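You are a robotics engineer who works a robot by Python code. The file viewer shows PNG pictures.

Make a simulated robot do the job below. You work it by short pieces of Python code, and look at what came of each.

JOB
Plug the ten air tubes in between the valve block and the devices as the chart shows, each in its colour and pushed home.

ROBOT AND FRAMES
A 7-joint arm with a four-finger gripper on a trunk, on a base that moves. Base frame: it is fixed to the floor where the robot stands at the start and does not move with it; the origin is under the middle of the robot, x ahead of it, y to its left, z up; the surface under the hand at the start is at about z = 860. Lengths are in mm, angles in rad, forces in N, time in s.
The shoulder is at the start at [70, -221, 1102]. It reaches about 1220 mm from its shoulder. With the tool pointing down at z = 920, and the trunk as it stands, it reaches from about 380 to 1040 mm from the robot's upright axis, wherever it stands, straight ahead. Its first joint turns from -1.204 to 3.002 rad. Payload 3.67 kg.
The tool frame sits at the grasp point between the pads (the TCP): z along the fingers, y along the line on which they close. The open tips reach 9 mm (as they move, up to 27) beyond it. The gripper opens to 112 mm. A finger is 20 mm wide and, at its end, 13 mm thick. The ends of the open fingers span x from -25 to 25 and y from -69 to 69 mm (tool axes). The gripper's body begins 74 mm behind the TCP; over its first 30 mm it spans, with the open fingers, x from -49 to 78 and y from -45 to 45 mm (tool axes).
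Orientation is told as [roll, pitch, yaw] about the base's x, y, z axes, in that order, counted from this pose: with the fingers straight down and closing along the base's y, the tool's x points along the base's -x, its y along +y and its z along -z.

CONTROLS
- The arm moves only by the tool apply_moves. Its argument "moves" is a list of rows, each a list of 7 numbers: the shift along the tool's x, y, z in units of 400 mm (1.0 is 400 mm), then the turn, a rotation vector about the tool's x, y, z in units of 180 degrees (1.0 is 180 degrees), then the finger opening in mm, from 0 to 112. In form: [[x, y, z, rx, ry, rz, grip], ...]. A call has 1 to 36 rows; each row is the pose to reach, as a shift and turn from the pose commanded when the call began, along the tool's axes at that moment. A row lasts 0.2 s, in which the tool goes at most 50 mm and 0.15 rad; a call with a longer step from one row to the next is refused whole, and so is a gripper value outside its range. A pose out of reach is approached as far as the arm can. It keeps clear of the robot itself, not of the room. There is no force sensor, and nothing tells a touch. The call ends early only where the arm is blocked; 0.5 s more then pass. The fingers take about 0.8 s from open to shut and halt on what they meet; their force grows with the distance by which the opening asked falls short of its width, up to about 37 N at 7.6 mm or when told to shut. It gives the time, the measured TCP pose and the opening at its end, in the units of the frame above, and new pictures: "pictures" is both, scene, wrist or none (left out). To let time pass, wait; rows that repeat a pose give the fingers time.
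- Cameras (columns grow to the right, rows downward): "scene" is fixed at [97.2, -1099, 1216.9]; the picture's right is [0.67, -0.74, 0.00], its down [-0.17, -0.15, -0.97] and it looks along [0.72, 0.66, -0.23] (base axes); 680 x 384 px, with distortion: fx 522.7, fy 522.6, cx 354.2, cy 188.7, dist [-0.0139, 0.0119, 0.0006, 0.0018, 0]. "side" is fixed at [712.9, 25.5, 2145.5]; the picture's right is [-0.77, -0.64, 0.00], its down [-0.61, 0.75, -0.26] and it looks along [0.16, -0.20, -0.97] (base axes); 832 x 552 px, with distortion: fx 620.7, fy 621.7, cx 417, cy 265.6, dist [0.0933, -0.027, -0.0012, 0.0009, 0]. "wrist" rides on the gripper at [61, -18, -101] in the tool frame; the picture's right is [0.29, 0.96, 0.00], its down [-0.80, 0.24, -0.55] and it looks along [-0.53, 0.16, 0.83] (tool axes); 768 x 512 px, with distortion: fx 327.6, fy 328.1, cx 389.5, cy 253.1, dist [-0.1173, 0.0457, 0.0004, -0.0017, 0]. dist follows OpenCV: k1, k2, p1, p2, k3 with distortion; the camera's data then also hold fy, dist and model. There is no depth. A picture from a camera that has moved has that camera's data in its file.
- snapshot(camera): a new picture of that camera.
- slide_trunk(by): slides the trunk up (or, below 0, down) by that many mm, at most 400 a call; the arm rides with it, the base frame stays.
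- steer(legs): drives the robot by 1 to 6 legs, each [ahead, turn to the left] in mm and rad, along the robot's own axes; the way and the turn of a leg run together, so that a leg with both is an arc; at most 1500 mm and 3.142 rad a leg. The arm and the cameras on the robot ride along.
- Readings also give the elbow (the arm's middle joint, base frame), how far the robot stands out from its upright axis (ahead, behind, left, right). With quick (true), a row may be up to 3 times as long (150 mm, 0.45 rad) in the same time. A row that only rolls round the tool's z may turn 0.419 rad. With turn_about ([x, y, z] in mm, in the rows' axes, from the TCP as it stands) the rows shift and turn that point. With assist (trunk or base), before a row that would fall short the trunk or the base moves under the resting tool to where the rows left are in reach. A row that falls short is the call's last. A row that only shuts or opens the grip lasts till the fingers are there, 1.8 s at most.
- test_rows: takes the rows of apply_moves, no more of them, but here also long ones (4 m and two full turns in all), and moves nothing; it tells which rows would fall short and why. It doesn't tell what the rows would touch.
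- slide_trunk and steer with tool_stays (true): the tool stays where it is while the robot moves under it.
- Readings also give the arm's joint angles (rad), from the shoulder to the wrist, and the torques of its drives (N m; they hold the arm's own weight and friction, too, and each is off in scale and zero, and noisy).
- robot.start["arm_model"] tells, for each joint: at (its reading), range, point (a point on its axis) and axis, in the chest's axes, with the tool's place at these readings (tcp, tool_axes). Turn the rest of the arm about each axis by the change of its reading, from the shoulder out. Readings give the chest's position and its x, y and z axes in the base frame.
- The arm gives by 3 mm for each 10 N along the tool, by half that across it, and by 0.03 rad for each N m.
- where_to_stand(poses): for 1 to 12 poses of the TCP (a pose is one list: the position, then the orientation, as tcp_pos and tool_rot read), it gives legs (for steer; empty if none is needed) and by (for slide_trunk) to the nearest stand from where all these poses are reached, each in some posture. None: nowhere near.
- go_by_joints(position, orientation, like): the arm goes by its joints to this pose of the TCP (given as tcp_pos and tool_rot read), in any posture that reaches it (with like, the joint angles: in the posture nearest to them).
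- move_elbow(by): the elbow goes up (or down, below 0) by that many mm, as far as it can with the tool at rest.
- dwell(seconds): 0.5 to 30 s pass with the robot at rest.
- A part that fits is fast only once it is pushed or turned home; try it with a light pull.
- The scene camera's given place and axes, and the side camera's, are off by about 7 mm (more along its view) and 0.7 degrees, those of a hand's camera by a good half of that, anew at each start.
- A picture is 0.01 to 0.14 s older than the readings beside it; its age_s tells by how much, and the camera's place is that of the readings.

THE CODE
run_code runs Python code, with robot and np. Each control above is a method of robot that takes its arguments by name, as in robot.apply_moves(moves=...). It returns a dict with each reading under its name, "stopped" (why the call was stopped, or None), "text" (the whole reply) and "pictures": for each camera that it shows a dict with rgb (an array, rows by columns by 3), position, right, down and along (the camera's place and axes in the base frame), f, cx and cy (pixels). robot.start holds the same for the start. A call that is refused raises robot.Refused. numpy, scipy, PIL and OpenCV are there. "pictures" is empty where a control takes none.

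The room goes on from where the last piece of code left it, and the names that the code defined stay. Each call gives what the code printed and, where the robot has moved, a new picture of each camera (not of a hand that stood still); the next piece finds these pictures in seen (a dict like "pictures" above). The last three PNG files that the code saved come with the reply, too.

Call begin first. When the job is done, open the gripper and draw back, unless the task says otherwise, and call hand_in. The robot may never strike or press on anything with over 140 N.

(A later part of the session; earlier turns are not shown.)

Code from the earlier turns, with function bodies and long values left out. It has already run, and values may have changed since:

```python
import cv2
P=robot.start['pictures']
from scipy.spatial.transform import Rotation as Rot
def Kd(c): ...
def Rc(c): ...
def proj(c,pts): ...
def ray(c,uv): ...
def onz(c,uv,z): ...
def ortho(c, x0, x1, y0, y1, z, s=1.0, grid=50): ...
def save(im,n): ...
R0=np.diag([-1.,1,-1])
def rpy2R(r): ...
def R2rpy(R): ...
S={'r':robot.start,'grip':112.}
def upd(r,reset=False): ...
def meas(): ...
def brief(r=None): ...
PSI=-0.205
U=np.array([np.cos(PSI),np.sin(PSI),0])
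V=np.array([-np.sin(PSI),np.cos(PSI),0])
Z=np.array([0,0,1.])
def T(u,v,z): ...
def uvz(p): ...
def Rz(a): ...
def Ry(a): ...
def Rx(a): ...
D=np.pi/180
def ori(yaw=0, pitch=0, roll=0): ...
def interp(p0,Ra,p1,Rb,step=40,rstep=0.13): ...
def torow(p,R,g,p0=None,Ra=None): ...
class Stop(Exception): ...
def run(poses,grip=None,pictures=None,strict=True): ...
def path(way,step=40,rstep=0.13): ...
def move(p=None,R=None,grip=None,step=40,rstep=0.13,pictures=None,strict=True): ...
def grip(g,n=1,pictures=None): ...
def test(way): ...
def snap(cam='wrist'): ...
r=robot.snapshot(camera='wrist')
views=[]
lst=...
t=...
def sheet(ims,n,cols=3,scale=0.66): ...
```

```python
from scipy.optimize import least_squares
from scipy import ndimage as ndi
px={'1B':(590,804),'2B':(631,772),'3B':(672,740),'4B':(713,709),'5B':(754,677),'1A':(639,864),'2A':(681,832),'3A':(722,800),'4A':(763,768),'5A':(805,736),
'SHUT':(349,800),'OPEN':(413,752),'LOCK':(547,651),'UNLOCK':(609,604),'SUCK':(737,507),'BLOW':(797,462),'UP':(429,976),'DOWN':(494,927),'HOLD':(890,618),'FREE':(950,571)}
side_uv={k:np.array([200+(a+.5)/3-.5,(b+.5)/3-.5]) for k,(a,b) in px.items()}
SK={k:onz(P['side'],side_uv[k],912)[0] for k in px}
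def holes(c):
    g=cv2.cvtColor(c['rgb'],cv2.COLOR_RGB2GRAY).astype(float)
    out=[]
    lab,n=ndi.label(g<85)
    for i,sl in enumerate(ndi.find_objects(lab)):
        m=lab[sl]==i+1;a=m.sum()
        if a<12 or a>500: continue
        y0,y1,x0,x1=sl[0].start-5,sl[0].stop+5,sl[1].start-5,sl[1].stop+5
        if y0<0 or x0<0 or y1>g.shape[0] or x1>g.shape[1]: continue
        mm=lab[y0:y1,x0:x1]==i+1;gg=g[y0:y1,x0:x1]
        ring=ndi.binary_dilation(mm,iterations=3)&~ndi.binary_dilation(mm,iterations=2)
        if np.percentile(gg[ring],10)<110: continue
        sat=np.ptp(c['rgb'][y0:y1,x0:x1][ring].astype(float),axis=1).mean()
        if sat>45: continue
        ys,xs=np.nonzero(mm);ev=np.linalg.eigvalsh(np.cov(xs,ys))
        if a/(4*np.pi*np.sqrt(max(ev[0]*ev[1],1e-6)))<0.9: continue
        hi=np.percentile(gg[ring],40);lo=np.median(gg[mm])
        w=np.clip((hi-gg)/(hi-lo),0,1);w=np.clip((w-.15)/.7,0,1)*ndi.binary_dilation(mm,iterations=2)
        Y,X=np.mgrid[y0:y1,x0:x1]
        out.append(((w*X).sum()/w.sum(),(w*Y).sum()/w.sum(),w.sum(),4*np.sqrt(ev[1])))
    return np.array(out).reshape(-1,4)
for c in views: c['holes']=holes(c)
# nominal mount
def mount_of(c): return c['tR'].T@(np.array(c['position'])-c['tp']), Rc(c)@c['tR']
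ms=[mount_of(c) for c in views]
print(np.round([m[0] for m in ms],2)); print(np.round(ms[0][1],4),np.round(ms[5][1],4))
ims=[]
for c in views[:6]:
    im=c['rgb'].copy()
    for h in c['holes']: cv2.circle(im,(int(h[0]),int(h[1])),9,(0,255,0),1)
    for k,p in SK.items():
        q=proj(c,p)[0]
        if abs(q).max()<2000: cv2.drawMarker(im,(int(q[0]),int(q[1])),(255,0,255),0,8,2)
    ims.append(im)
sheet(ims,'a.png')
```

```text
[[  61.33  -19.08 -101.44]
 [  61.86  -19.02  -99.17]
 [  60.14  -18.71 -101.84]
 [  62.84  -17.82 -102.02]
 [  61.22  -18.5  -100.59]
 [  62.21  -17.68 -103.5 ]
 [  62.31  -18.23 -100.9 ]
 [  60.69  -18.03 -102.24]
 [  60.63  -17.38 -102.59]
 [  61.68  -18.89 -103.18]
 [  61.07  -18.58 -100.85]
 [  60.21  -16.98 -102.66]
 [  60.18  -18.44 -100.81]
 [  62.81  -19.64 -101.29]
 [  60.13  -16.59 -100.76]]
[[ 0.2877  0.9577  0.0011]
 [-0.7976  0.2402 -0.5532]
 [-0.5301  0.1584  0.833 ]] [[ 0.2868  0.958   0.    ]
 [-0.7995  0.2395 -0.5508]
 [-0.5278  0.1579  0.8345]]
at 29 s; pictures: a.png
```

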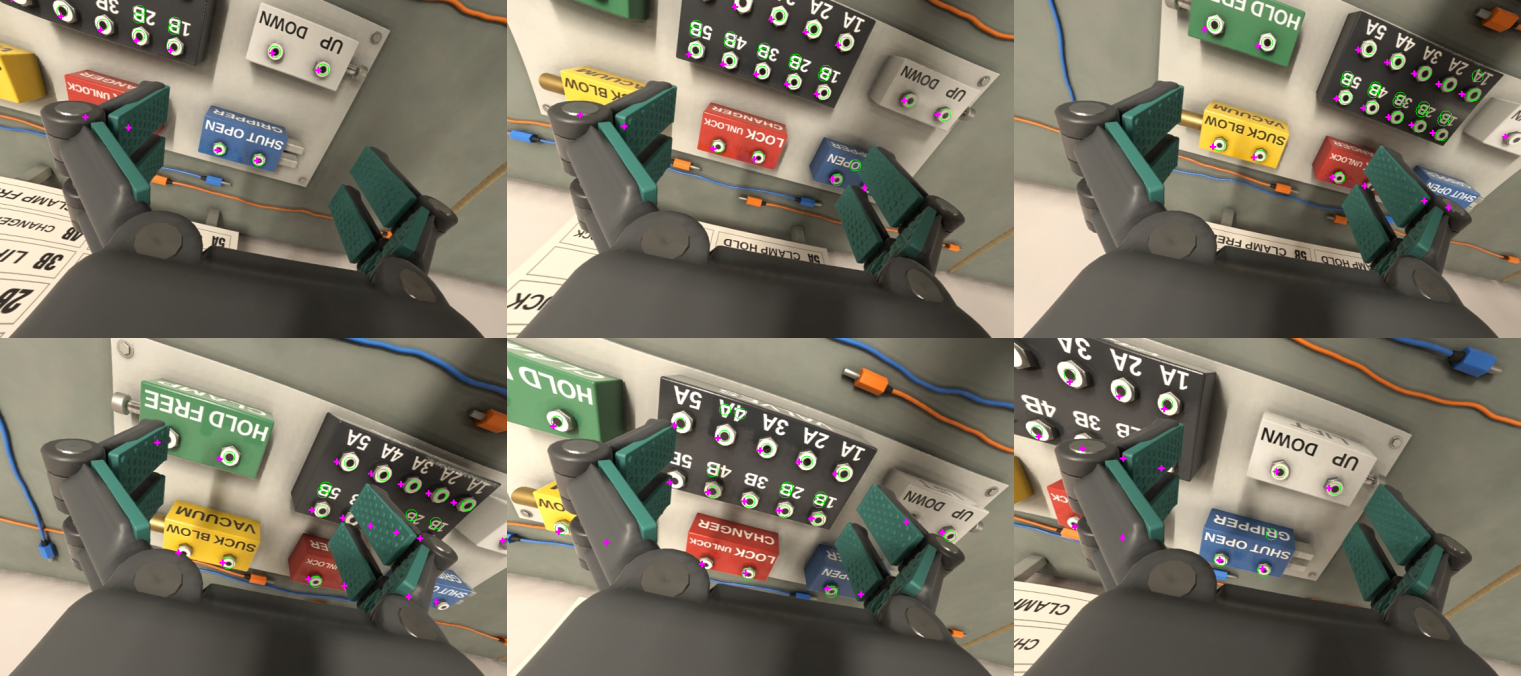

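```python
names=list(px)
def match(c,pred,tol):
    out={}
    H=c['holes']
    if len(H)==0: return out
    for k in names:
        d=np.linalg.norm(H[:,:2]-pred[k],axis=1);j=d.argmin()
        if d[j]<tol: out[k]=H[j,:2]
    return out
def front(c,p): return (p-np.array(c['position']))@np.array(c['along'])>30 and (p-np.array(c['position']))@np.array(c['along'])/np.linalg.norm(p-np.array(c['position']))>0.5
for c in views:
    c['m']=match(c,{k:(proj(c,SK[k])[0] if front(c,SK[k]) else np.array([1e4,1e4])) for k in names},13)
print([len(c['m']) for c in views])
Mt0=np.mean([m[0] for m in ms],0);MR0=Rot.from_matrix(np.array([m[1] for m in ms])).mean().as_matrix()
Kw,dw=Kd(views[0])
def pr(Rcw,pc,pts):
    q=(np.atleast_2d(pts)-pc)@Rcw.T
    x=q[:,0]/q[:,2];y=q[:,1]/q[:,2];r2=x*x+y*y;d=dw
    rad=1+d[0]*r2+d[1]*r2*r2
    return np.c_[Kw[0,0]*(x*rad+2*d[2]*x*y+d[3]*(r2+2*x*x))+Kw[0,2],Kw[1,1]*(y*rad+d[2]*(r2+2*y*y)+2*d[3]*x*y)+Kw[1,2]]
def src_pose(c,src):
    if src=='tcp': return c['tp'],c['tR']
    if src=='cmd': return c['cp'],c['cR']
    Rt=Rc(c).T@MR0
    Rt=Rot.from_matrix(Rt).as_matrix()
    return np.array(c['position'])-Rt@Mt0,Rt
def ba(views,src,sp=1.0,sr=0.003):
    n=len(views)
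    def unpack(x):
        return Mt0+x[:3],Rot.from_rotvec(x[3:6]).as_matrix()@MR0,x[6:66].reshape(20,3),x[66:].reshape(n,6)
    def f(x,ret=False):
        t,M,sk,dv=unpack(x);res=[]
        for c,e in zip(views,dv):
            p,R=src_pose(c,src);R=Rot.from_rotvec(e[3:]).as_matrix()@R;p=p+e[:3]
            ks=list(c['m'])
            if ks: res.append((pr(M@R.T,p+R@t,sk[[names.index(k) for k in ks]])-np.array([c['m'][k] for k in ks])).ravel()/0.3)
        res=np.concatenate(res)
        if ret: return res*.3
        return np.r_[res,(dv[:,:3]/sp).ravel(),(dv[:,3:]/sr).ravel(),x[:3]/5,x[3:6]/0.01]
    x0=np.r_[np.zeros(6),np.array([SK[k] for k in names]).ravel(),np.zeros(6*n)]
    s=least_squares(f,x0,loss='soft_l1',x_scale='jac')
    return unpack(s.x),f(s.x,True),s
for src in ['tcp','cam','cmd']:
    (t,M,sk,dv),res,s=ba(views,src)
    print(src,'cost',round(s.cost,1),'mount',np.round(t,2),np.round(s.x[3:6],4),'res med',np.round(np.median(abs(res)),3),'max',abs(res).max().round(1),'dv std',np.round(dv.std(0),4))
    if src=='tcp': print(np.round(dv,4));print(np.c_[names,np.round(uvz(sk),2)])
```

```text
[8, 10, 3, 2, 13, 8, 10, 11, 9, 11, 4, 0, 3, 8, 2]
tcp cost 7.4 mount [  61.11  -20.13 -102.34] [-0.0023  0.0075  0.0075] res med 0.023 max 0.1 dv std [0.5476 0.3092 0.4942 0.0006 0.0007 0.0007]
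[[-1.9370e-01 -3.3530e-01  1.7220e-01 -4.0000e-04 -1.0000e-04 -5.0000e-04]
 [-4.0400e-01 -6.4750e-01 -1.1357e+00 -4.0000e-04  9.0000e-04 -4.0000e-04]
 [ 2.6880e-01  2.0500e-01 -1.2440e-01  2.0000e-04 -2.0000e-04 -3.0000e-04]
 [-8.6730e-01  1.3040e-01 -4.9090e-01  2.0000e-04  1.0000e-03  4.0000e-04]
 [ 2.5690e-01  2.7770e-01 -8.4040e-01 -1.5000e-03  1.3000e-03 -3.0000e-04]
 [-2.1300e-02  5.2290e-01  7.8670e-01 -7.0000e-04  8.0000e-04 -4.0000e-04]
 [-1.9260e-01  2.2590e-01 -1.0950e-01 -0.0000e+00 -7.0000e-04  4.0000e-04]
 [ 4.8780e-01 -3.9380e-01  4.0910e-01 -5.0000e-04 -1.0000e-03  2.0000e-04]
 [-1.6650e-01  1.1030e-01  2.6130e-01 -1.0000e-04 -1.0000e-04 -7.0000e-04]
 [-3.1530e-01 -5.8000e-02  3.2570e-01  1.0000e-04 -3.0000e-04  4.0000e-04]
 [ 2.9090e-01 -3.4130e-01  9.0000e-02  1.0000e-04 -5.0000e-04  1.1000e-03]
 [-0.0000e+00 -0.0000e+00 -0.0000e+00  0.0000e+00  0.0000e+00  0.0000e+00]
 [ 4.2640e-01  2.3390e-01  5.5040e-01  1.2000e-03 -5.0000e-04 -1.2000e-03]
 [-6.7200e-01  2.1890e-01 -3.1760e-01  4.0000e-04  4.0000e-04  1.5000e-03]
 [ 1.5161e+00 -2.2970e-01  6.8800e-02 -2.0000e-04 -6.0000e-04  1.0000e-04]]
[['1B' '969.74' '-1.12' '918.85']
 ['2B' '969.35' '-37.06' '918.84']
 ['3B' '968.96' '-73.0' '918.8']
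 ['4B' '968.55' '-108.93' '918.69']
 ['5B' '968.12' '-144.89' '918.73']
 ['1A' '915.85' '-0.49' '918.83']
 ['2A' '915.46' '-36.42' '918.82']
 ['3A' '915.06' '-72.37' '918.76']
 ['4A' '914.61' '-108.29' '918.86']
 ['5A' '914.2' '-144.23' '918.88']
 ['SHUT' '1074.87' '122.42' '919.11']
 ['OPEN' '1074.43' '68.55' '918.94']
 ['LOCK' '1073.11' '-47.19' '918.85']
 ['UNLOCK' '1072.34' '-101.18' '918.95']
 ['SUCK' '1071.07' '-216.96' '919.09']
 ['BLOW' '1070.65' '-271.0' '918.62']
 ['UP' '945.53' '153.96' '918.91']
 ['DOWN' '944.92' '100.0' '918.89']
 ['HOLD' '941.04' '-245.38' '918.72']
 ['FREE' '923.46' '-190.93' '970.86']]
cam cost 8.6 mount [  60.82  -19.96 -103.04] [-0.0028  0.006   0.0094] res med 0.023 max 0.1 dv std [4.859e-01 5.818e-01 5.307e-01 6.000e-04 5.000e-04 7.000e-04]
cmd cost 17.5 mount [  60.94  -20.7  -102.78] [-0.003   0.0049  0.0087] res med 0.027 max 0.2 dv std [0.6697 0.7621 0.6039 0.0022 0.0011 0.0015]
at 29 s; pictures: none, as the robot has not moved
```

```python
(t,M,sk,dv),res,s=ba(views,'tcp')
SK={k:sk[i] for i,k in enumerate(names)}
SK['FREE']=T(940.5,-299.3,918.8)
def src_pose(c,src):
    if src=='tcp': return c['tp'],c['tR']
    if src=='cmd': return c['cp'],c['cR']
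    Rt=Rot.from_matrix(Rc(c).T@MR0).as_matrix();pc=np.array(c['position'])-Rt@Mt0
    if src=='cam': return pc,Rt
    return (pc+c['tp'])/2,Rot.from_matrix([Rt,c['tR']]).mean().as_matrix()
for c in views:
    p,R=src_pose(c,'avg')
    c['m']=match(c,{k:(pr(M@R.T,p+R@t,SK[k])[0] if front(c,SK[k]) else np.array([1e4,1e4])) for k in names},5)
print([len(c['m']) for c in views])
for src in ['tcp','cam','avg']:
    (t,M,sk,dv),res,s=ba(views,src,0.6,0.0012)
    print(src,'cost',round(s.cost,1),'mount',np.round(t,2),np.round(s.x[3:6],4),'res med',np.round(np.median(abs(res)),3),'max',abs(res).max().round(1),'dv std',np.round(dv.std(0),4))
print(np.c_[names,np.round(uvz(sk),2)])
J=s.jac;print('sd',np.sqrt(np.diag(np.linalg.inv(J.T@J)))[:9].round(4))
SK={k:sk[i] for i,k in enumerate(names)};Mt,MR=t,M
for c,e in zip(views,dv):
    p,R=src_pose(c,'avg');c['p']=p+e[:3];c['R']=Rot.from_rotvec(e[3:]).as_matrix()@R
    print(np.round(c['p']-c['cp'],2),np.round(Rot.from_matrix(c['R']@c['cR'].T).as_rotvec(),4))
```

```text
[8, 13, 15, 9, 14, 8, 10, 11, 10, 13, 10, 10, 9, 15, 6]
tcp cost 22.9 mount [  61.21  -19.98 -102.34] [-0.0021  0.0076  0.0078] res med 0.038 max 0.2 dv std [6.179e-01 3.655e-01 4.850e-01 5.000e-04 3.000e-04 1.000e-03]
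cam cost 26.1 mount [  61.13  -19.88 -103.02] [-0.0032  0.0064  0.009 ] res med 0.029 max 0.2 dv std [5.429e-01 7.201e-01 6.662e-01 4.000e-04 2.000e-04 6.000e-04]
avg cost 14.8 mount [  61.15  -19.92 -102.54] [-0.0026  0.0069  0.0086] res med 0.032 max 0.2 dv std [3.066e-01 4.428e-01 3.355e-01 4.000e-04 2.000e-04 7.000e-04]
[['1B' '969.43' '-0.86' '919.12']
 ['2B' '969.06' '-36.81' '919.17']
 ['3B' '968.7' '-72.72' '919.18']
 ['4B' '968.33' '-108.63' '919.09']
 ['5B' '967.96' '-144.56' '919.17']
 ['1A' '915.53' '-0.34' '919.15']
 ['2A' '915.17' '-36.26' '919.18']
 ['3A' '914.81' '-72.19' '919.18']
 ['4A' '914.45' '-108.11' '919.23']
 ['5A' '914.09' '-144.05' '919.26']
 ['SHUT' '1074.37' '122.78' '919.34']
 ['OPEN' '1074.0' '68.92' '919.18']
 ['LOCK' '1072.83' '-46.82' '919.08']
 ['UNLOCK' '1072.18' '-100.8' '919.16']
 ['SUCK' '1071.17' '-216.56' '919.14']
 ['BLOW' '1070.54' '-270.48' '919.1']
 ['UP' '945.01' '154.17' '919.2']
 ['DOWN' '944.49' '100.21' '919.12']
 ['HOLD' '941.04' '-245.1' '919.18']
 ['FREE' '940.53' '-299.09' '919.05']]
sd [0.414  0.3837 0.8441 0.0012 0.0012 0.0013 0.3359 0.3539 0.8573]
[ 1.33 -0.92  0.23] [-0.0016 -0.0007  0.0014]
[ 0.98  0.14 -0.65] [-0.0016 -0.0024  0.0016]
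[-0.94 -2.4  -0.36] [ 0.002  -0.0022  0.0016]
[ 0.72 -0.2   1.02] [-0.0031 -0.0034  0.0011]
[-0.46  0.75 -0.04] [-0.0071 -0.001  -0.0001]
[0.74 1.5  0.89] [-0.0058 -0.0005  0.0016]
[0.16 0.5  1.49] [ 0.0006 -0.0046 -0.0004]
[-0.99  1.47  0.88] [ 0.0036 -0.0012  0.0009]
[0.69 0.61 1.15] [0.0025 0.0038 0.0003]
[ 0.29 -0.66  0.96] [0.0013 0.0043 0.0048]
[-0.62  0.08  1.26] [ 0.0008  0.004  -0.002 ]
[ 0.38 -0.26  0.32] [0.0031 0.005  0.001 ]
[0.21 1.33 1.38] [-0.0023 -0.0005  0.0008]
[-0.19 -0.78  0.47] [-0.002   0.0009 -0.004 ]
[-0.36  0.25  0.58] [0.0031 0.0068 0.0006]
at 29 s; pictures: none, as the robot has not moved
```

```python
def snapw():
    c=snap('wrist');c['p'],c['R']=src_pose(c,'avg');setcam(c);return c
def setcam(c):
    c['raw']=c.get('raw',{k:np.array(c[k]) for k in('position','right','down','along')})
    Rcw=MR@c['R'].T;c['position']=c['p']+c['R']@Mt;c['right'],c['down'],c['along']=Rcw
for c in views: setcam(c)
def crop(c,center,half=60,s=6):
    x,y=int(round(center[0])),int(round(center[1]))
    im=np.pad(c['rgb'],((half,half),(half,half),(0,0)))
    x=min(max(x,0),c['rgb'].shape[1]);y=min(max(y,0),c['rgb'].shape[0])
    return cv2.resize(im[y:y+2*half,x:x+2*half],None,fx=s,fy=s,interpolation=cv2.INTER_CUBIC),(x-half,y-half,s)
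pv=[]
move(T(800,-160,1000),ori(0,0))
for (u,v,z,yaw,pit) in [(760,-160,905,0,25),(750,-160,905,0,-25),(736,-140,900,80,-35),(736,-170,900,-80,-10)]:
    if yaw==-80: move(T(736,-160,950),ori(0,0))
    move(T(u,v,z),ori(yaw,pit));brief();pv.append(snapw())
sheet([c['rgb'] for c in pv],'a.png',2,1)
```

```text
t 32.6 tcp [710.9, -312.7, 906.3] rot [-0.001, 0.438, -0.203] g 112.0 q [2.587, 0.358, 0.094, 2.136, -0.45, -0.963, 0.33] stopped None
STOP None err [ 3.4 -1.3  1.9] 0.13
t: 34.4
tcp_pos: [705.1, -310.6, 906.9]
tool_rot: [0.001, -0.306, -0.203]
gripper_width: 112.0
joint angles: [2.773, 0.066, -0.145, 2.512, -0.665, 0.058, 0.515]
joint torques: [21.34, -2.07, 0.26, -6.42, 0.31, 0.64, 0.07]
elbow: [492.4, -247.1, 1574.8]
out of reach, approached as far as the arm can: row 7 (row 7: joint 4 at its end (1 is at the shoulder); short by 4.0 mm and 0.122 rad)
joints allow a turn about the tool's z of: [4.712, -2.094]
trunk travel left (down, up): [-550.0, 290.0]
robot x, y, heading: [260.0, 69.1, -0.199]
stands out: [540.0, 280.0, 300.0, 360.0]
chest position: [257.0, 67.6, 1102.2]
chest axes: [[0.9807, -0.1956, -0.0001], [0.1956, 0.9807, -0.0002], [0.0001, 0.0002, 1.0]]
Traceback (most recent call last):
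  File "code9", line 17, in <module>
    move(T(u,v,z),ori(yaw,pit));brief();pv.append(snapw())
    ~~~~^^^^^^^^^^^^^^^^^^^^^^^
  File "code4", line 47, in move
    return run(path([(p,R)],step,rstep),grip,pictures,strict)
  File "code4", line 38, in run
    raise Stop()
Stop
at 34 s; pictures: scene, wrist, side
```

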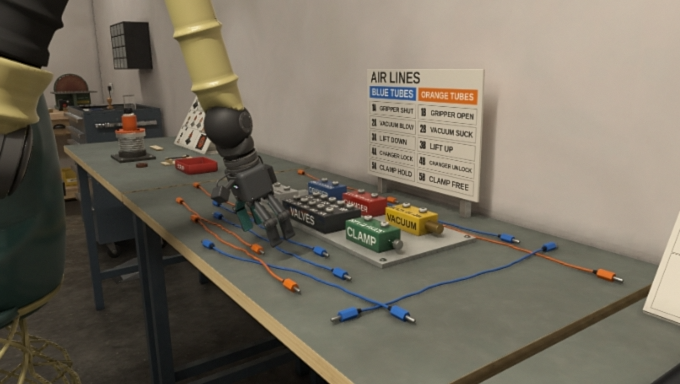

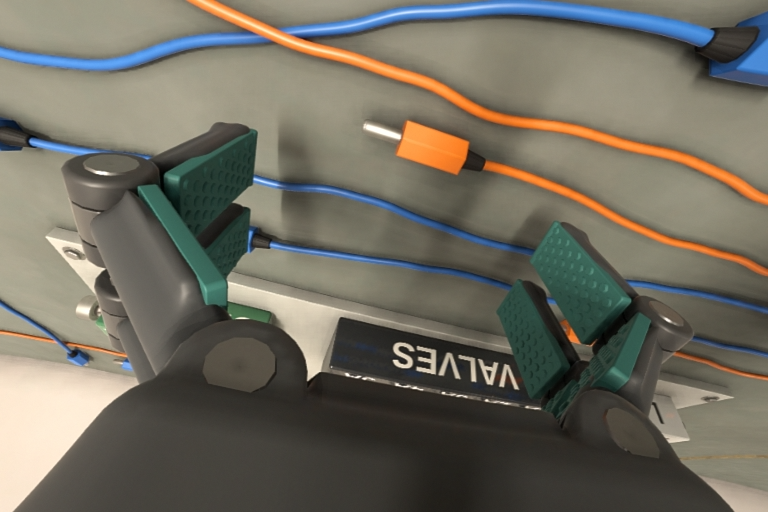

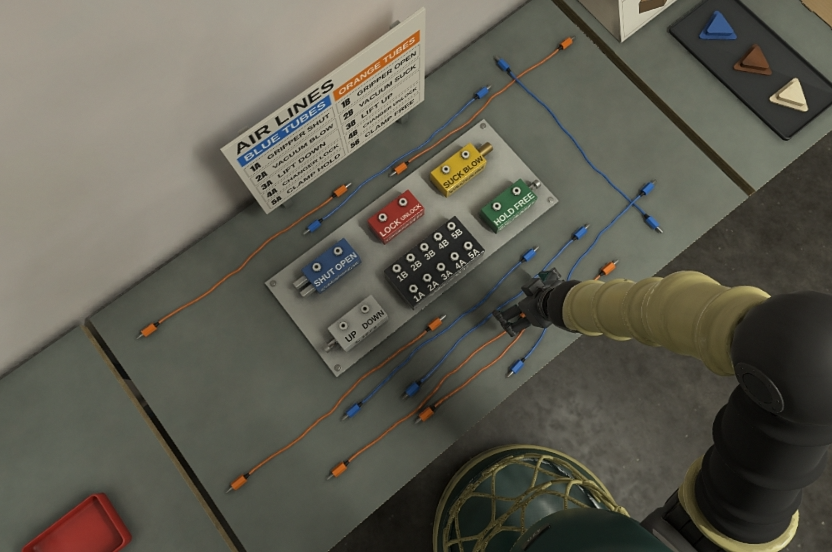

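```python
upd(S['r'],True);pv.append(snapw())
_run=run
def run(poses,grip=None,pictures=None,strict=True,check=True):
    if check:
        far=max(np.linalg.norm(p-S['p'])+300*np.linalg.norm(Rot.from_matrix(S['R'].T@R).as_rotvec()) for p,R in poses)
        if far>8:
            idx=np.unique(np.linspace(0,len(poses)-1,min(36,len(poses))).round().astype(int))
            t=test([poses[i] for i in idx])
            if not t['text'].startswith('every row is in reach'):
                print('TEST:',t['text']);raise Stop()
    return _run(poses,grip,pictures,strict)
move(T(790,-160,980),ori(0,0));brief()
r=robot.slide_trunk(by=150,tool_stays=True);upd(r,True);brief()
for (u,v,z,yaw,pit) in [(736,-140,905,75,-35),(736,-170,905,-80,-25)]:
    move(T(760,-160,960),ori(0,0))
    move(T(u,v,z),ori(yaw,pit));brief();pv.append(snapw())
sheet([c['rgb'] for c in pv],'a.png',2,1)
```

```text
t 35.5 tcp [742.2, -318.3, 978.5] rot [0.0, 0.003, -0.202] g 112.0 q [2.841, 0.342, 0.052, 2.26, -0.574, -0.665, 0.426] stopped None
t 38.3 tcp [742.3, -318.4, 978.3] rot [0.0, 0.001, -0.202] g 112.0 q [2.548, 0.248, -0.005, 2.278, -0.682, -0.325, 0.517] stopped None
t 41.6 tcp [692.0, -285.9, 906.0] rot [-0.005, -0.615, 1.107] g 112.0 q [2.389, 0.522, -0.169, 2.354, -1.726, 0.36, -0.065] stopped None
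t 48.9 tcp [685.2, -313.2, 906.0] rot [0.005, -0.437, -1.601] g 112.0 q [2.344, -0.12, 0.0, 2.398, 1.316, 0.363, 0.188] stopped None
at 49 s; pictures: scene, wrist, side, a.png
```

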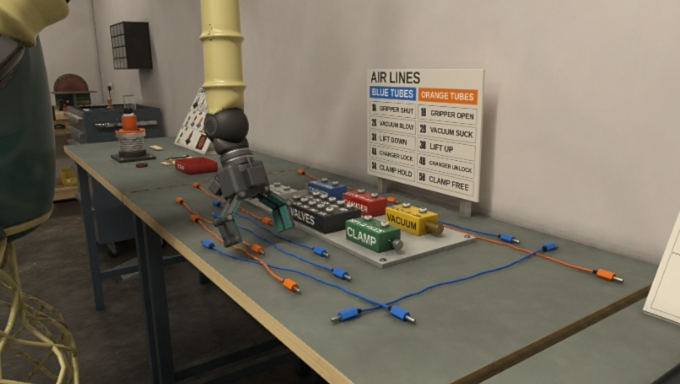

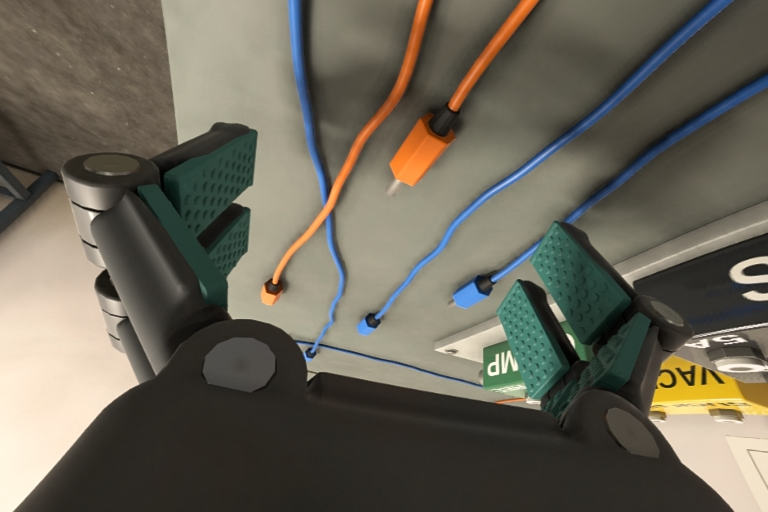

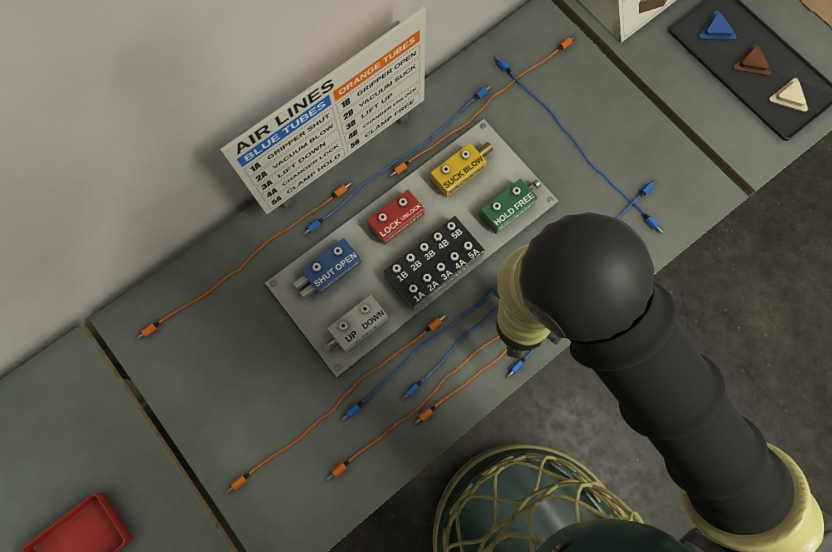

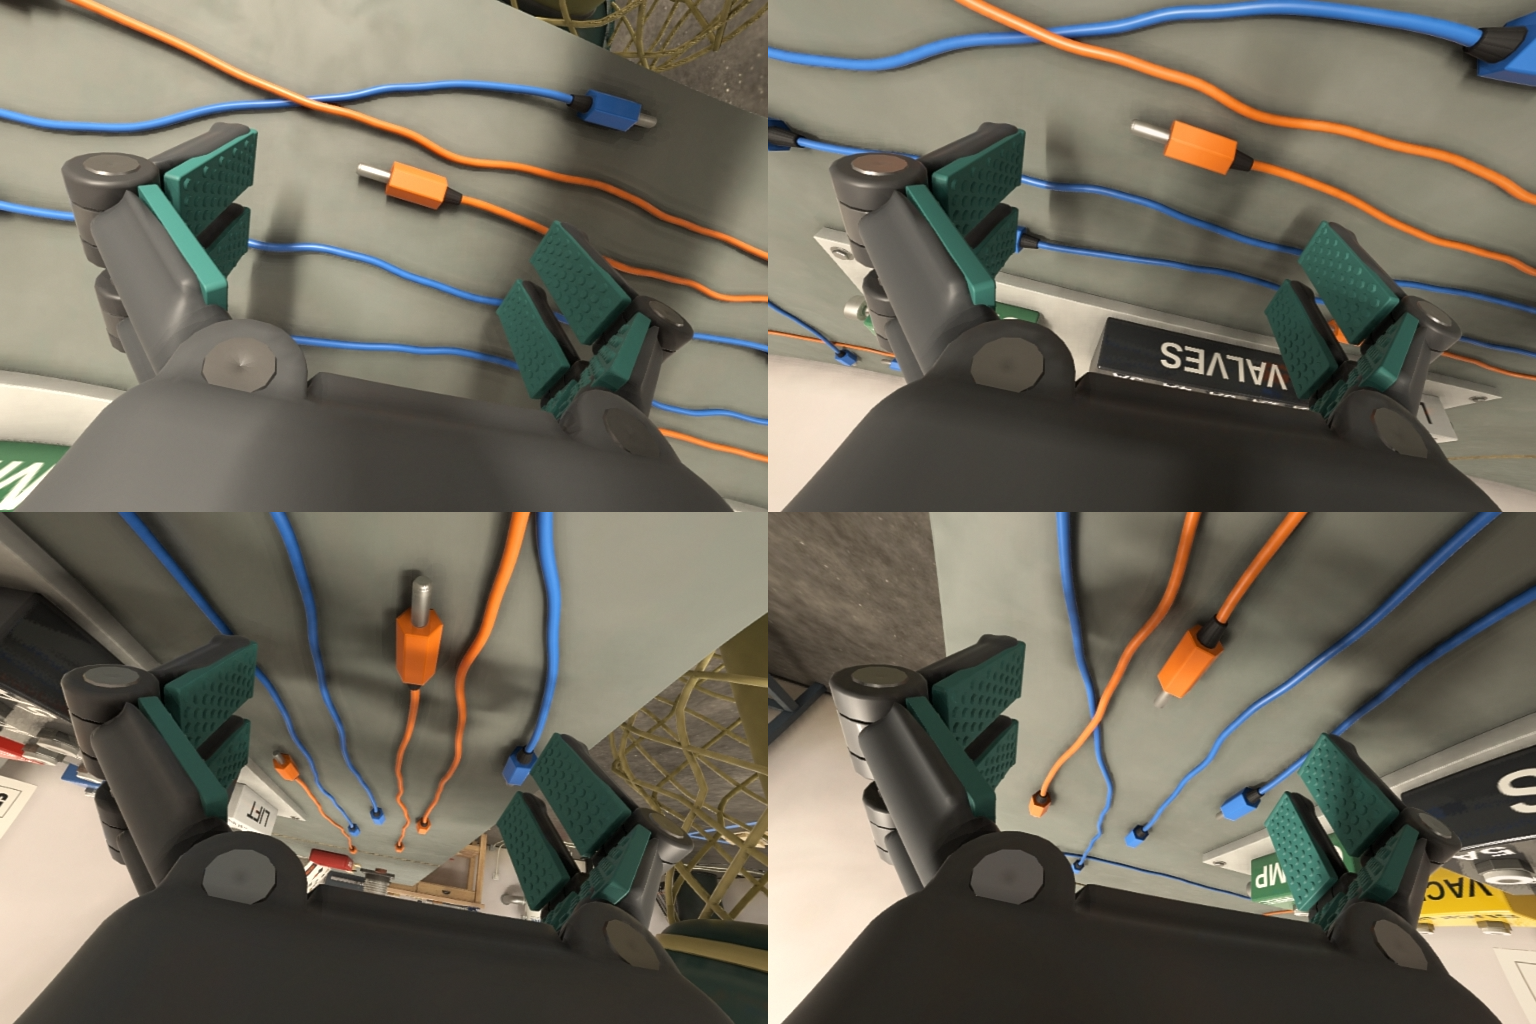

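```python
cs=[(412,184),(428,147),(420,120),(422,150)]
ims=[crop(c,ce,70,5)[0] for c,ce in zip(pv,cs)]
sheet(ims,'a.png',2,1)
```

```text
at 49 s; pictures: a.png
```

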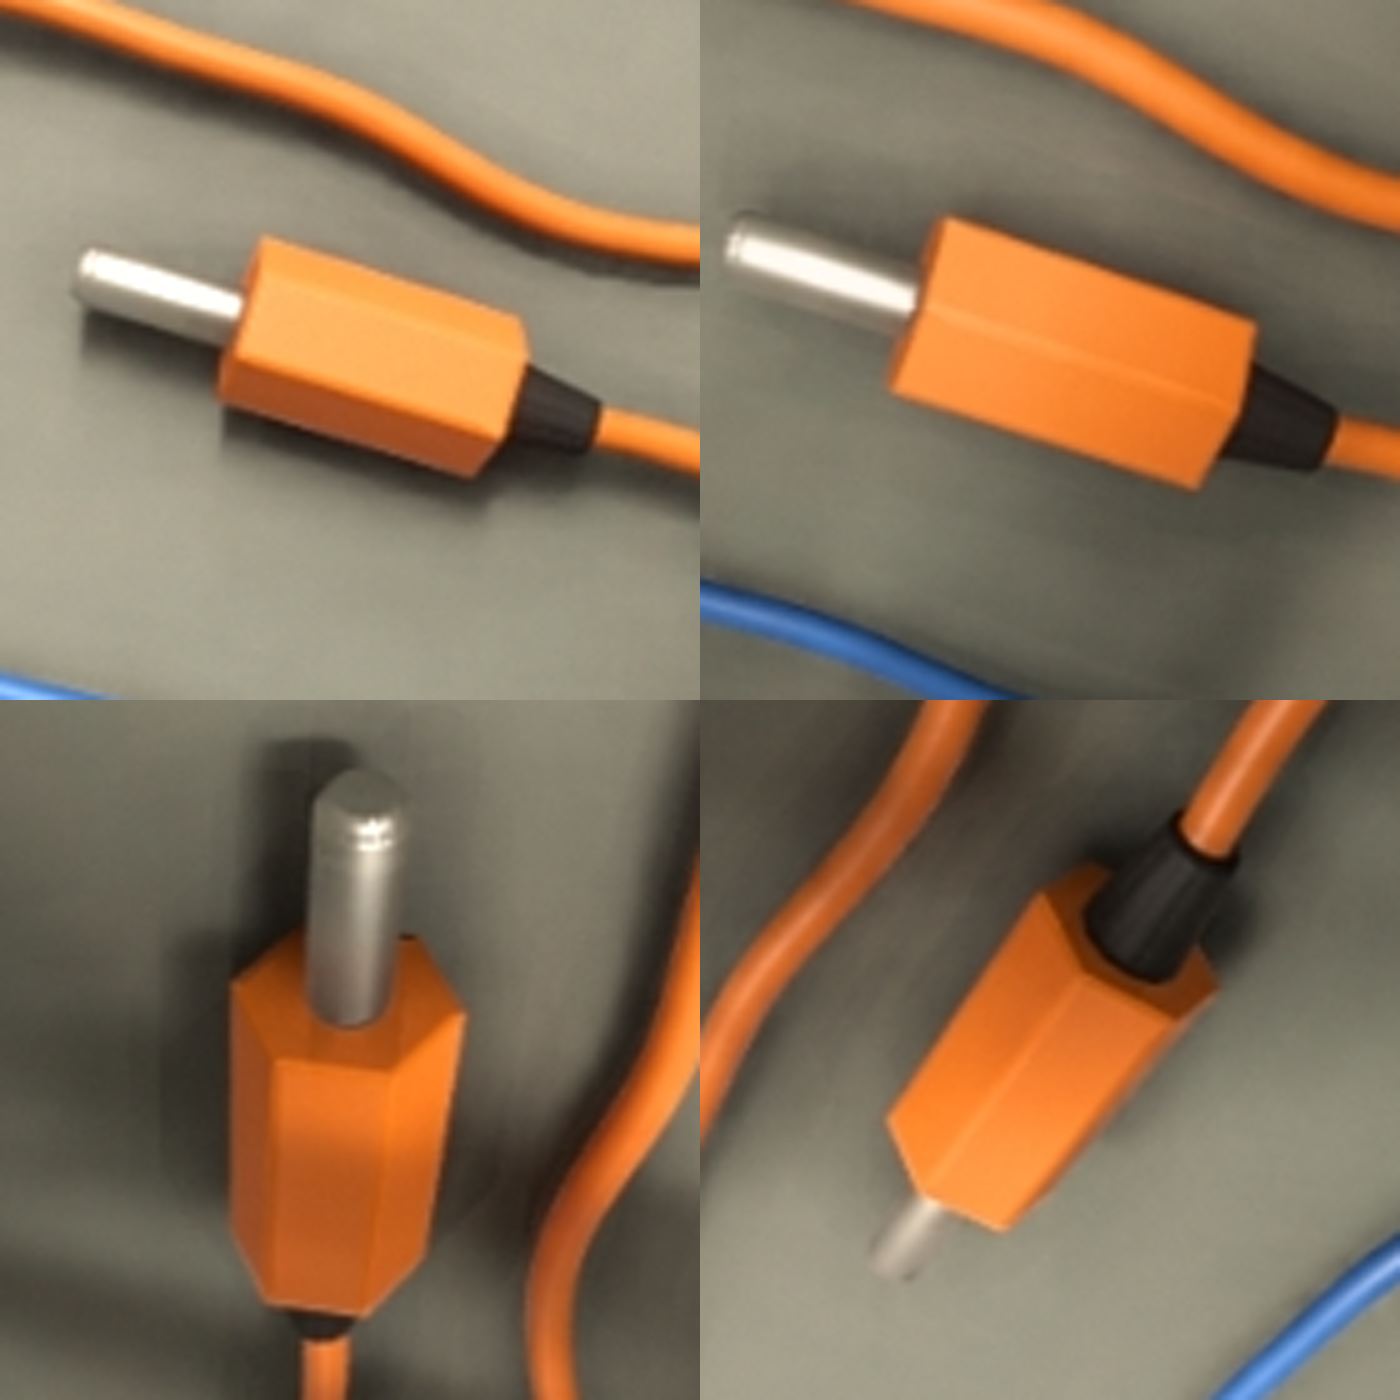

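```python
obs=[{(0,180):(263,237),(0,60):(236,350),(0,0):(219,398),(1,180):(522,320),(1,120):(530,357),(1,60):(503,441),(1,0):(474,478)},
{(0,180):(248,218),(0,120):(222,303),(0,60):(192,388),(1,180):(558,323),(1,120):(543,410),(1,60):(497,490)},
{(0,180):(465,315),(0,120):(391,372),(0,60):(272,361),(0,0):(232,288),(1,180):(424,557),(1,120):(369,617),(1,60):(267,603),(1,0):(232,535)},
{(1,180):(342,190),(1,120):(383,275),(1,60):(474,318),(1,0):(518,292),(0,180):(188,422),(0,120):(229,497),(0,60):(305,530)}]
def unc(ce,q,half=70,s=5): return np.array([ce[0]-half+(q[0]+.5)/s-.5,ce[1]-half+(q[1]+.5)/s-.5])
def f(x):
    o=x[:3];d=np.array([np.cos(x[3]),np.sin(x[3]),0]);l=np.cross(Z,d);L,Rr=x[4:6];res=[]
    for i,(c,ob) in enumerate(zip(pv,obs)):
        e=x[6+3*i:9+3*i]
        for (k,a),q in ob.items():
            p=o-d*L*k+Rr*(np.cos(a*D)*l+np.sin(a*D)*Z)+e
            res+=list((proj(c,p)[0]-unc(cs[i],q))/0.4)
        res+=list(e/0.5)
    return np.array(res)
s=least_squares(f,np.r_[685,-320,868,-1.75,26,9,np.zeros(12)],loss='soft_l1')
print(s.x.round(2),uvz(s.x[:3]),np.abs(s.fun).mean())
x=s.x;o=x[:3];d=np.array([np.cos(x[3]),np.sin(x[3]),0]);l=np.cross(Z,d)
for i,pts in [(0,[(78,272),(85,250),(72,298),(240,295),(228,347),(603,403),(588,455),(528,365),(505,443)]),(1,[(25,243),(38,213),(28,265),(218,265),(198,335),(640,415),(620,470)])]:
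    for q in pts:
        p=onz(pv[i],unc(cs[i],q),o[2])[0]-o-x[6+3*i:9+3*i];print(i,q,np.round([p@d,p@l],1))
```

```text
[ 6.8443e+02 -3.1326e+02  8.6725e+02 -1.7800e+00  2.6250e+01  7.8800e+00
 -2.4000e-01  2.9000e-01  9.0000e-02 -1.0000e-01 -2.9000e-01  6.0000e-02
  3.0000e-02 -1.0000e-02  2.0000e-02  3.5000e-01  0.0000e+00 -1.8000e-01] [ 733.87291039 -167.3724039   867.25082584] 0.8327065114324519
0 (78, 272) [15.8  0.2]
0 (85, 250) [15.7 -2. ]
0 (72, 298) [15.7  2.6]
0 (240, 295) [ 0.6 -2.1]
0 (228, 347) [0.3 2.9]
0 (603, 403) [-36.6  -2.7]
0 (588, 455) [-36.7   2.6]
0 (528, 365) [-28.2  -4. ]
0 (505, 443) [-28.3   3.9]
1 (25, 243) [15.7  0.1]
1 (38, 213) [15.3 -2.7]
1 (28, 265) [15.   1.9]
1 (218, 265) [ 0.7 -3.2]
1 (198, 335) [0.3 3.4]
1 (640, 415) [-36.4  -2.5]
1 (620, 470) [-37.5   3. ]
at 49 s; pictures: none, as the robot has not moved
```

```python
move(T(780,-160,1000),ori(0,0))
grip(14);c14=snapw();brief()
im,off=crop(c14,(400,250),120,5);save(im,'a.png');print(off)
im,off=crop(views[14],(450,60),90,7);save(im,'b.png');print(off)
sc=robot.snapshot(camera='scene')['pictures']['scene']
im,off=crop(sc,proj(sc,S['p']+[0,0,80])[0],90,6);save(im,'c.png')
```

```text
t 52.8 tcp [730.6, -313.6, 1000.8] rot [0.0, 0.0, -0.209] g 13.6 q [2.569, -0.079, -0.185, 2.309, 0.546, -0.321, -0.625] stopped None
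(280, 130, 5)
(360, -30, 7)
at 53 s; pictures: scene, wrist, side, a.png, b.png, c.png
```

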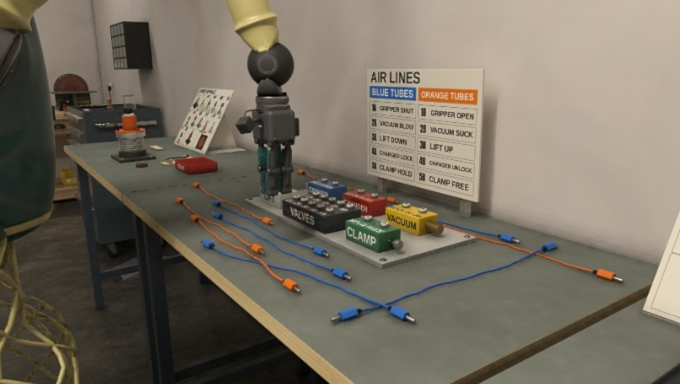

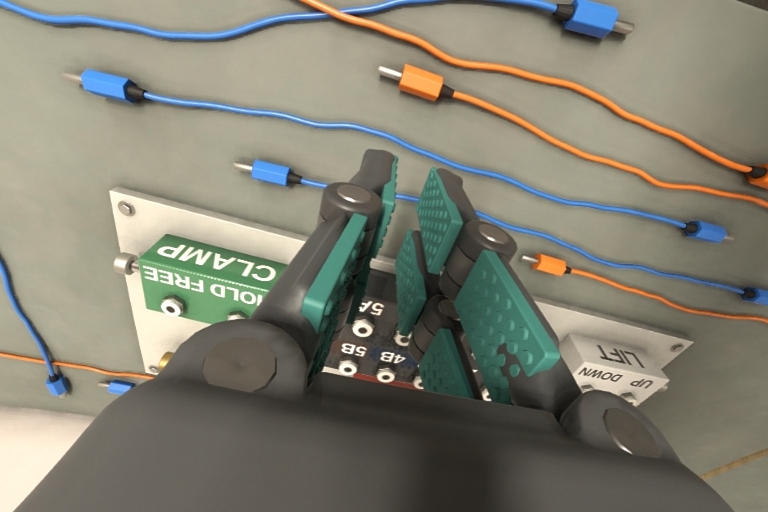

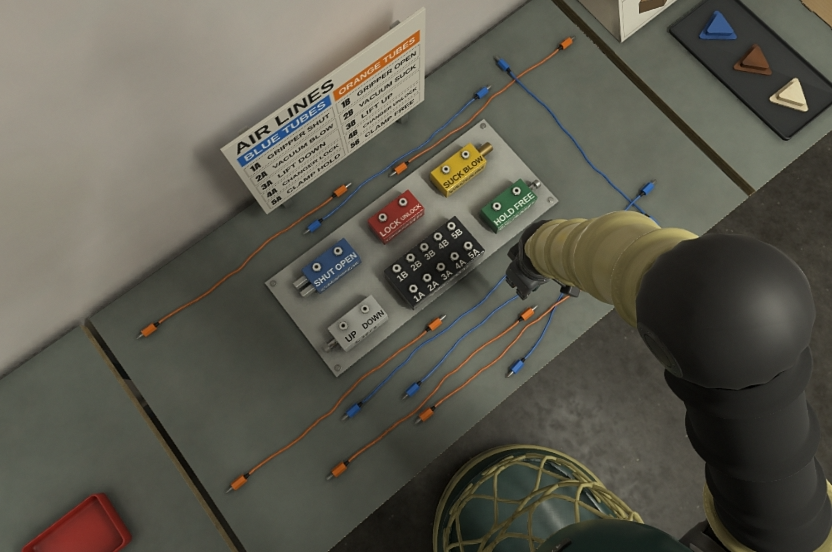

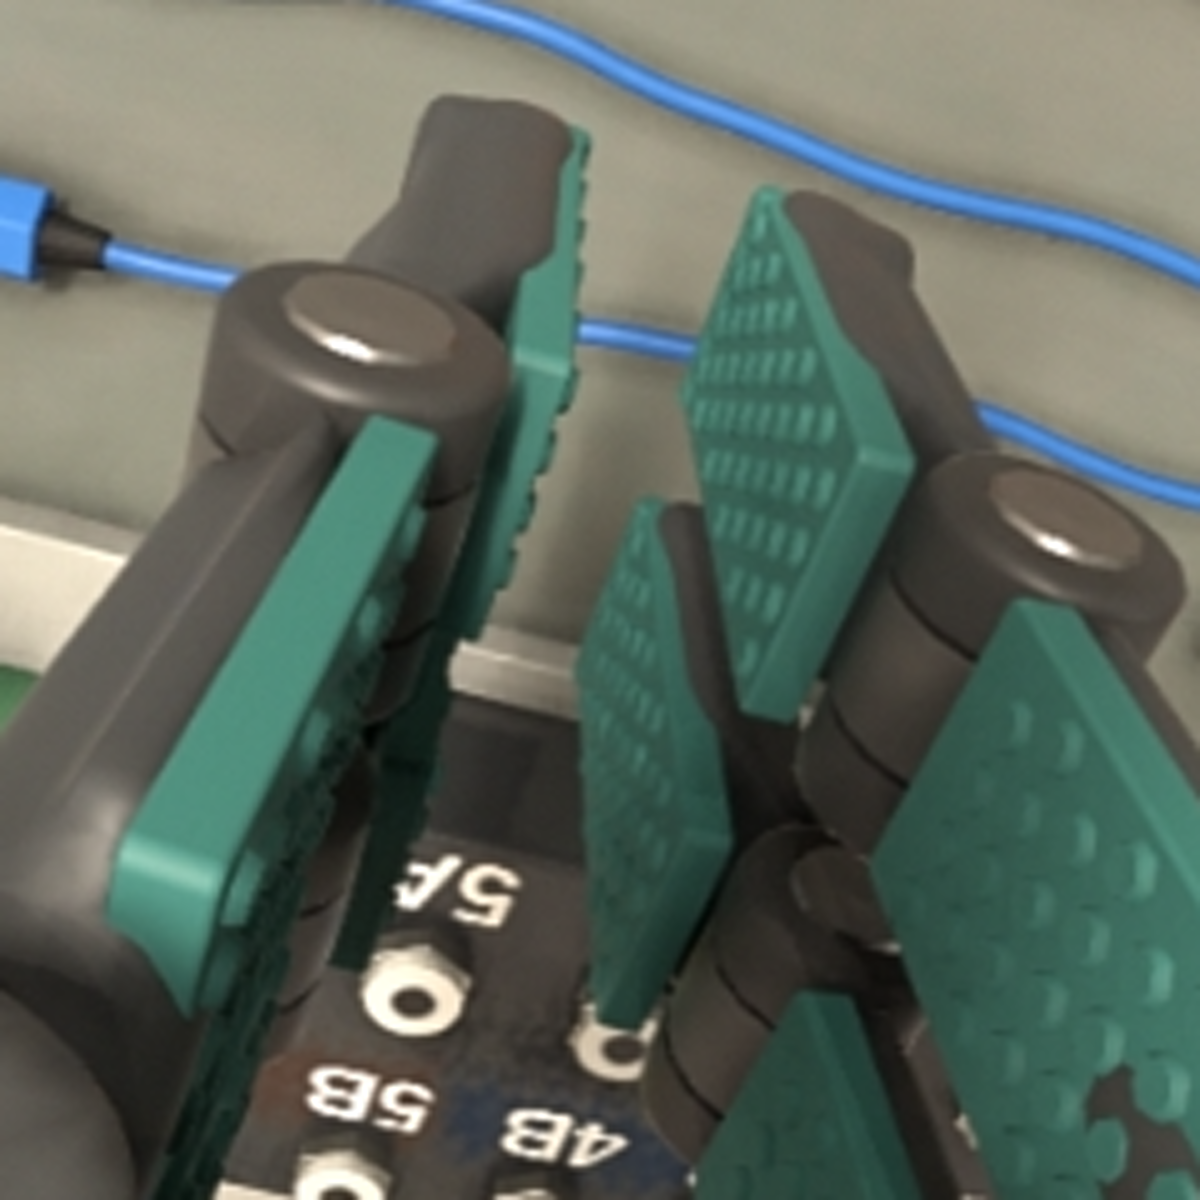

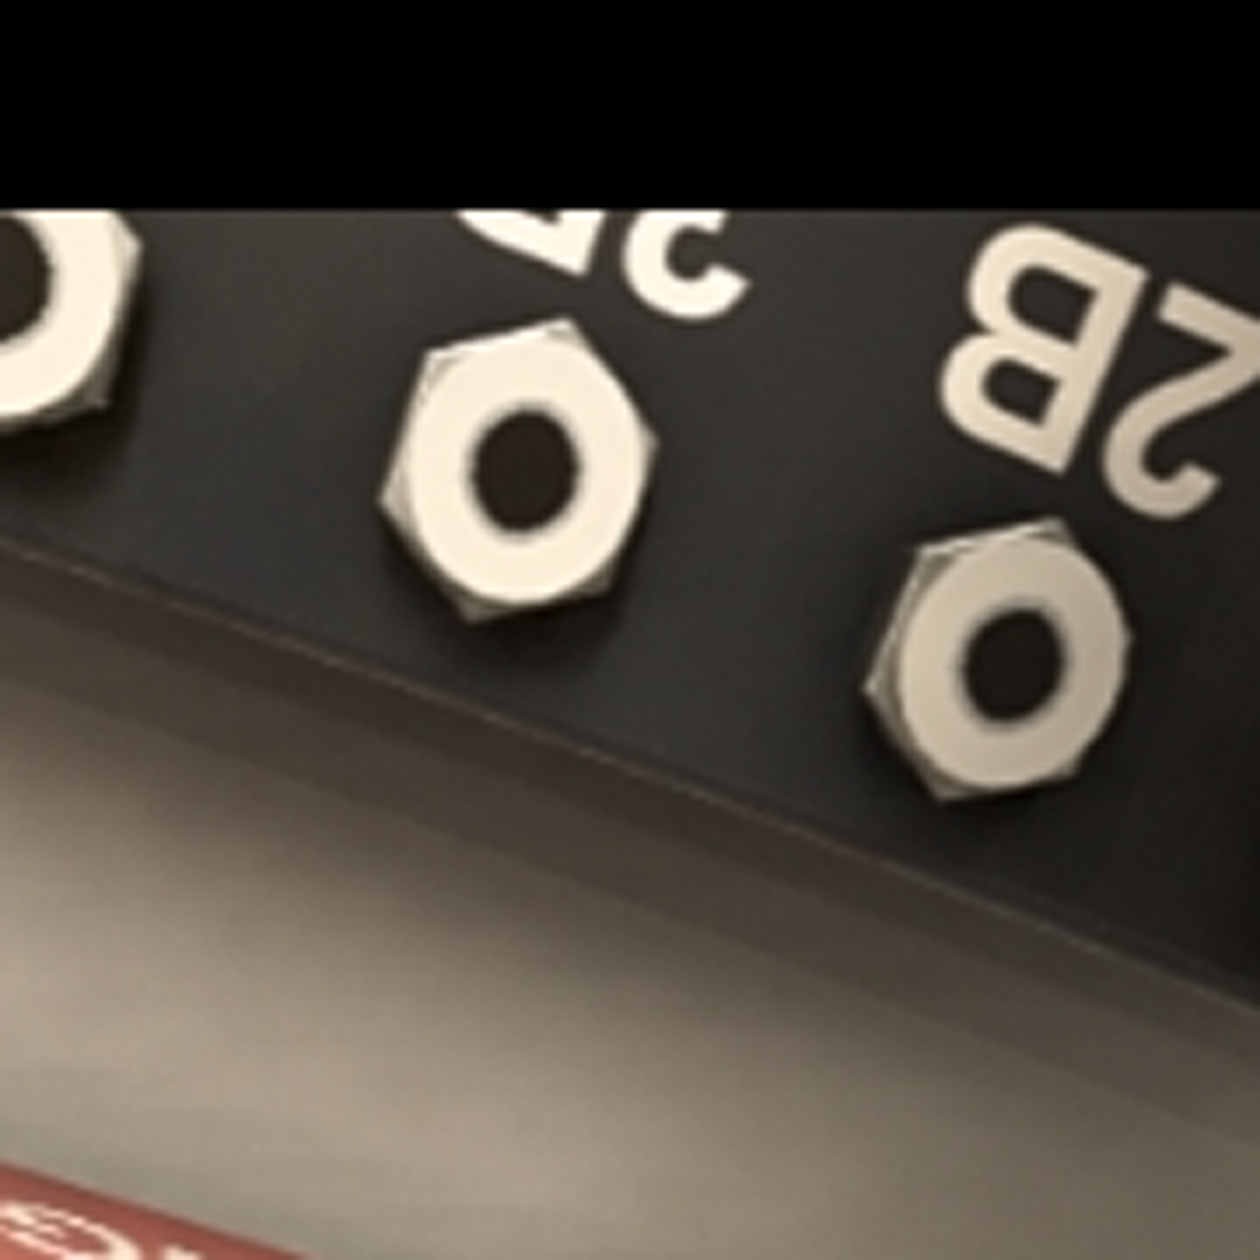

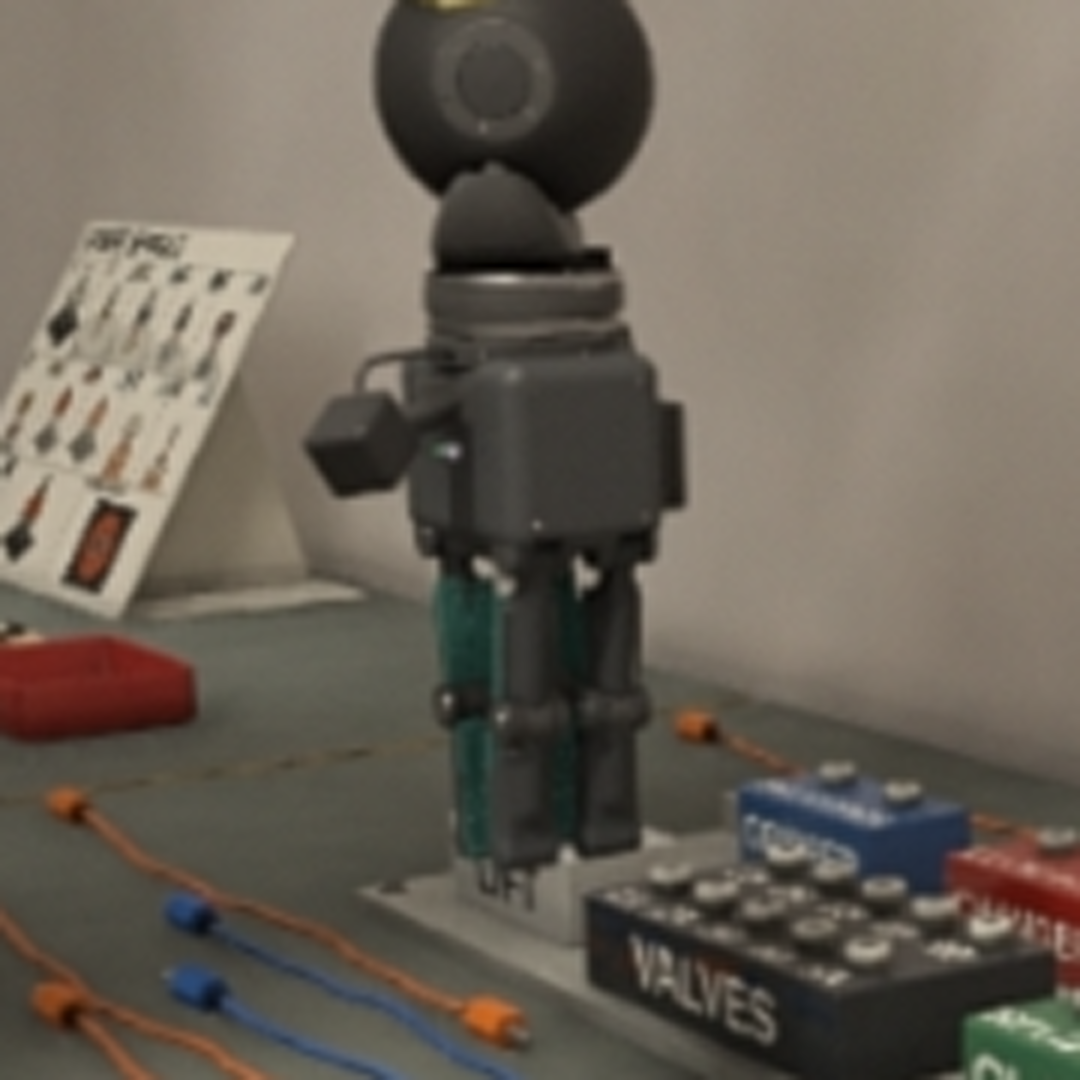

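```python
TC={'position':Mt,'right':MR[0],'down':MR[1],'along':MR[2],'f':views[0]['f'],'fy':views[0]['fy'],'cx':views[0]['cx'],'cy':views[0]['cy'],'dist':views[0]['dist']}
def tray(q): return ray(TC,q)[0]
for nm,q,x in [('near tip +25',(760,187),25),('near tip 5',(681,397),5),('far tip -5',(640,500),-5),('far tip -25',(577,665),-25),('near base 25',(862,455),25),('near base 5',(742,712),5),('far base -5',(690,835),-5),('far base -25',(600,1020),-25),('left near tip',(588,130),25),('left base',(570,368),25)]:
    v=tray(unc((400,250),q,120,5))
    print(nm,np.round(Mt+v*(x-Mt[0])/v[0],1),np.round(Mt+v*((6.8 if 'left' not in nm else -6.8)-Mt[1])/v[1],1))
def tri(obs):
    A=np.zeros((3,3));b=np.zeros(3)
    for c,q in obs:
        v=ray(c,q)[0];Pm=np.eye(3)-np.outer(v,v);A+=Pm;b+=Pm@np.array(c['position'])
    p=np.linalg.solve(A,b);return p,[np.round(proj(c,p)[0]-q,1) for c,q in obs]
p,e=tri([(views[14],(444,261)),(views[1],(408,257)),(views[2],(529,293))][:2]);print(uvz(p),e)
p,e=tri([(views[14],(284,219)),(views[1],(290,224)),(views[2],(456,270))]);print(uvz(p),e)
p,e=tri([(views[14],(300,136)),(views[1],(297,169)),(views[2],(470,222))][:2]);print(uvz(p),e)
save(ortho(views[13],850,1150,-450,-100,913,4,0),'a.png')
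```

```text
near tip +25 [25.   7.2 24. ] [25.5  6.8 22.2]
near tip 5 [ 5.   7.6 25.5] [ 6.6  6.8 21.7]
far tip -5 [-5.   7.2 24.2] [-4.1  6.8 22.4]
far tip -25 [-25.    7.6  26.2] [-22.4   6.8  22.3]
near base 25 [ 25.    8.6 -20.8] [ 27.3   6.8 -25.9]
near base 5 [  5.    9.  -19.2] [  9.3   6.8 -25.6]
far base -5 [ -5.    9.1 -20. ] [  0.1   6.8 -26.4]
far base -25 [-25.    9.3 -18.7] [-17.7   6.8 -25.8]
left near tip [25.  -7.1 25. ] [24.  -6.8 28.5]
left base [ 25.   -8.7 -20.5] [19.1 -6.8 -7. ]
[1101.35431773  -11.10510741  890.10244342] [array([-0. ,  0.5]), array([ 0. , -0.4])]
[1090.35856865 -127.82437765  906.52642129] [array([ 1.1, -0.7]), array([-0.9,  0.8]), array([ 0.1, -0.2])]
[1033.87096202 -126.48527942  912.91212007] [array([-1.8, -0.3]), array([1.2, 0.2])]
at 53 s; pictures: a.png
```

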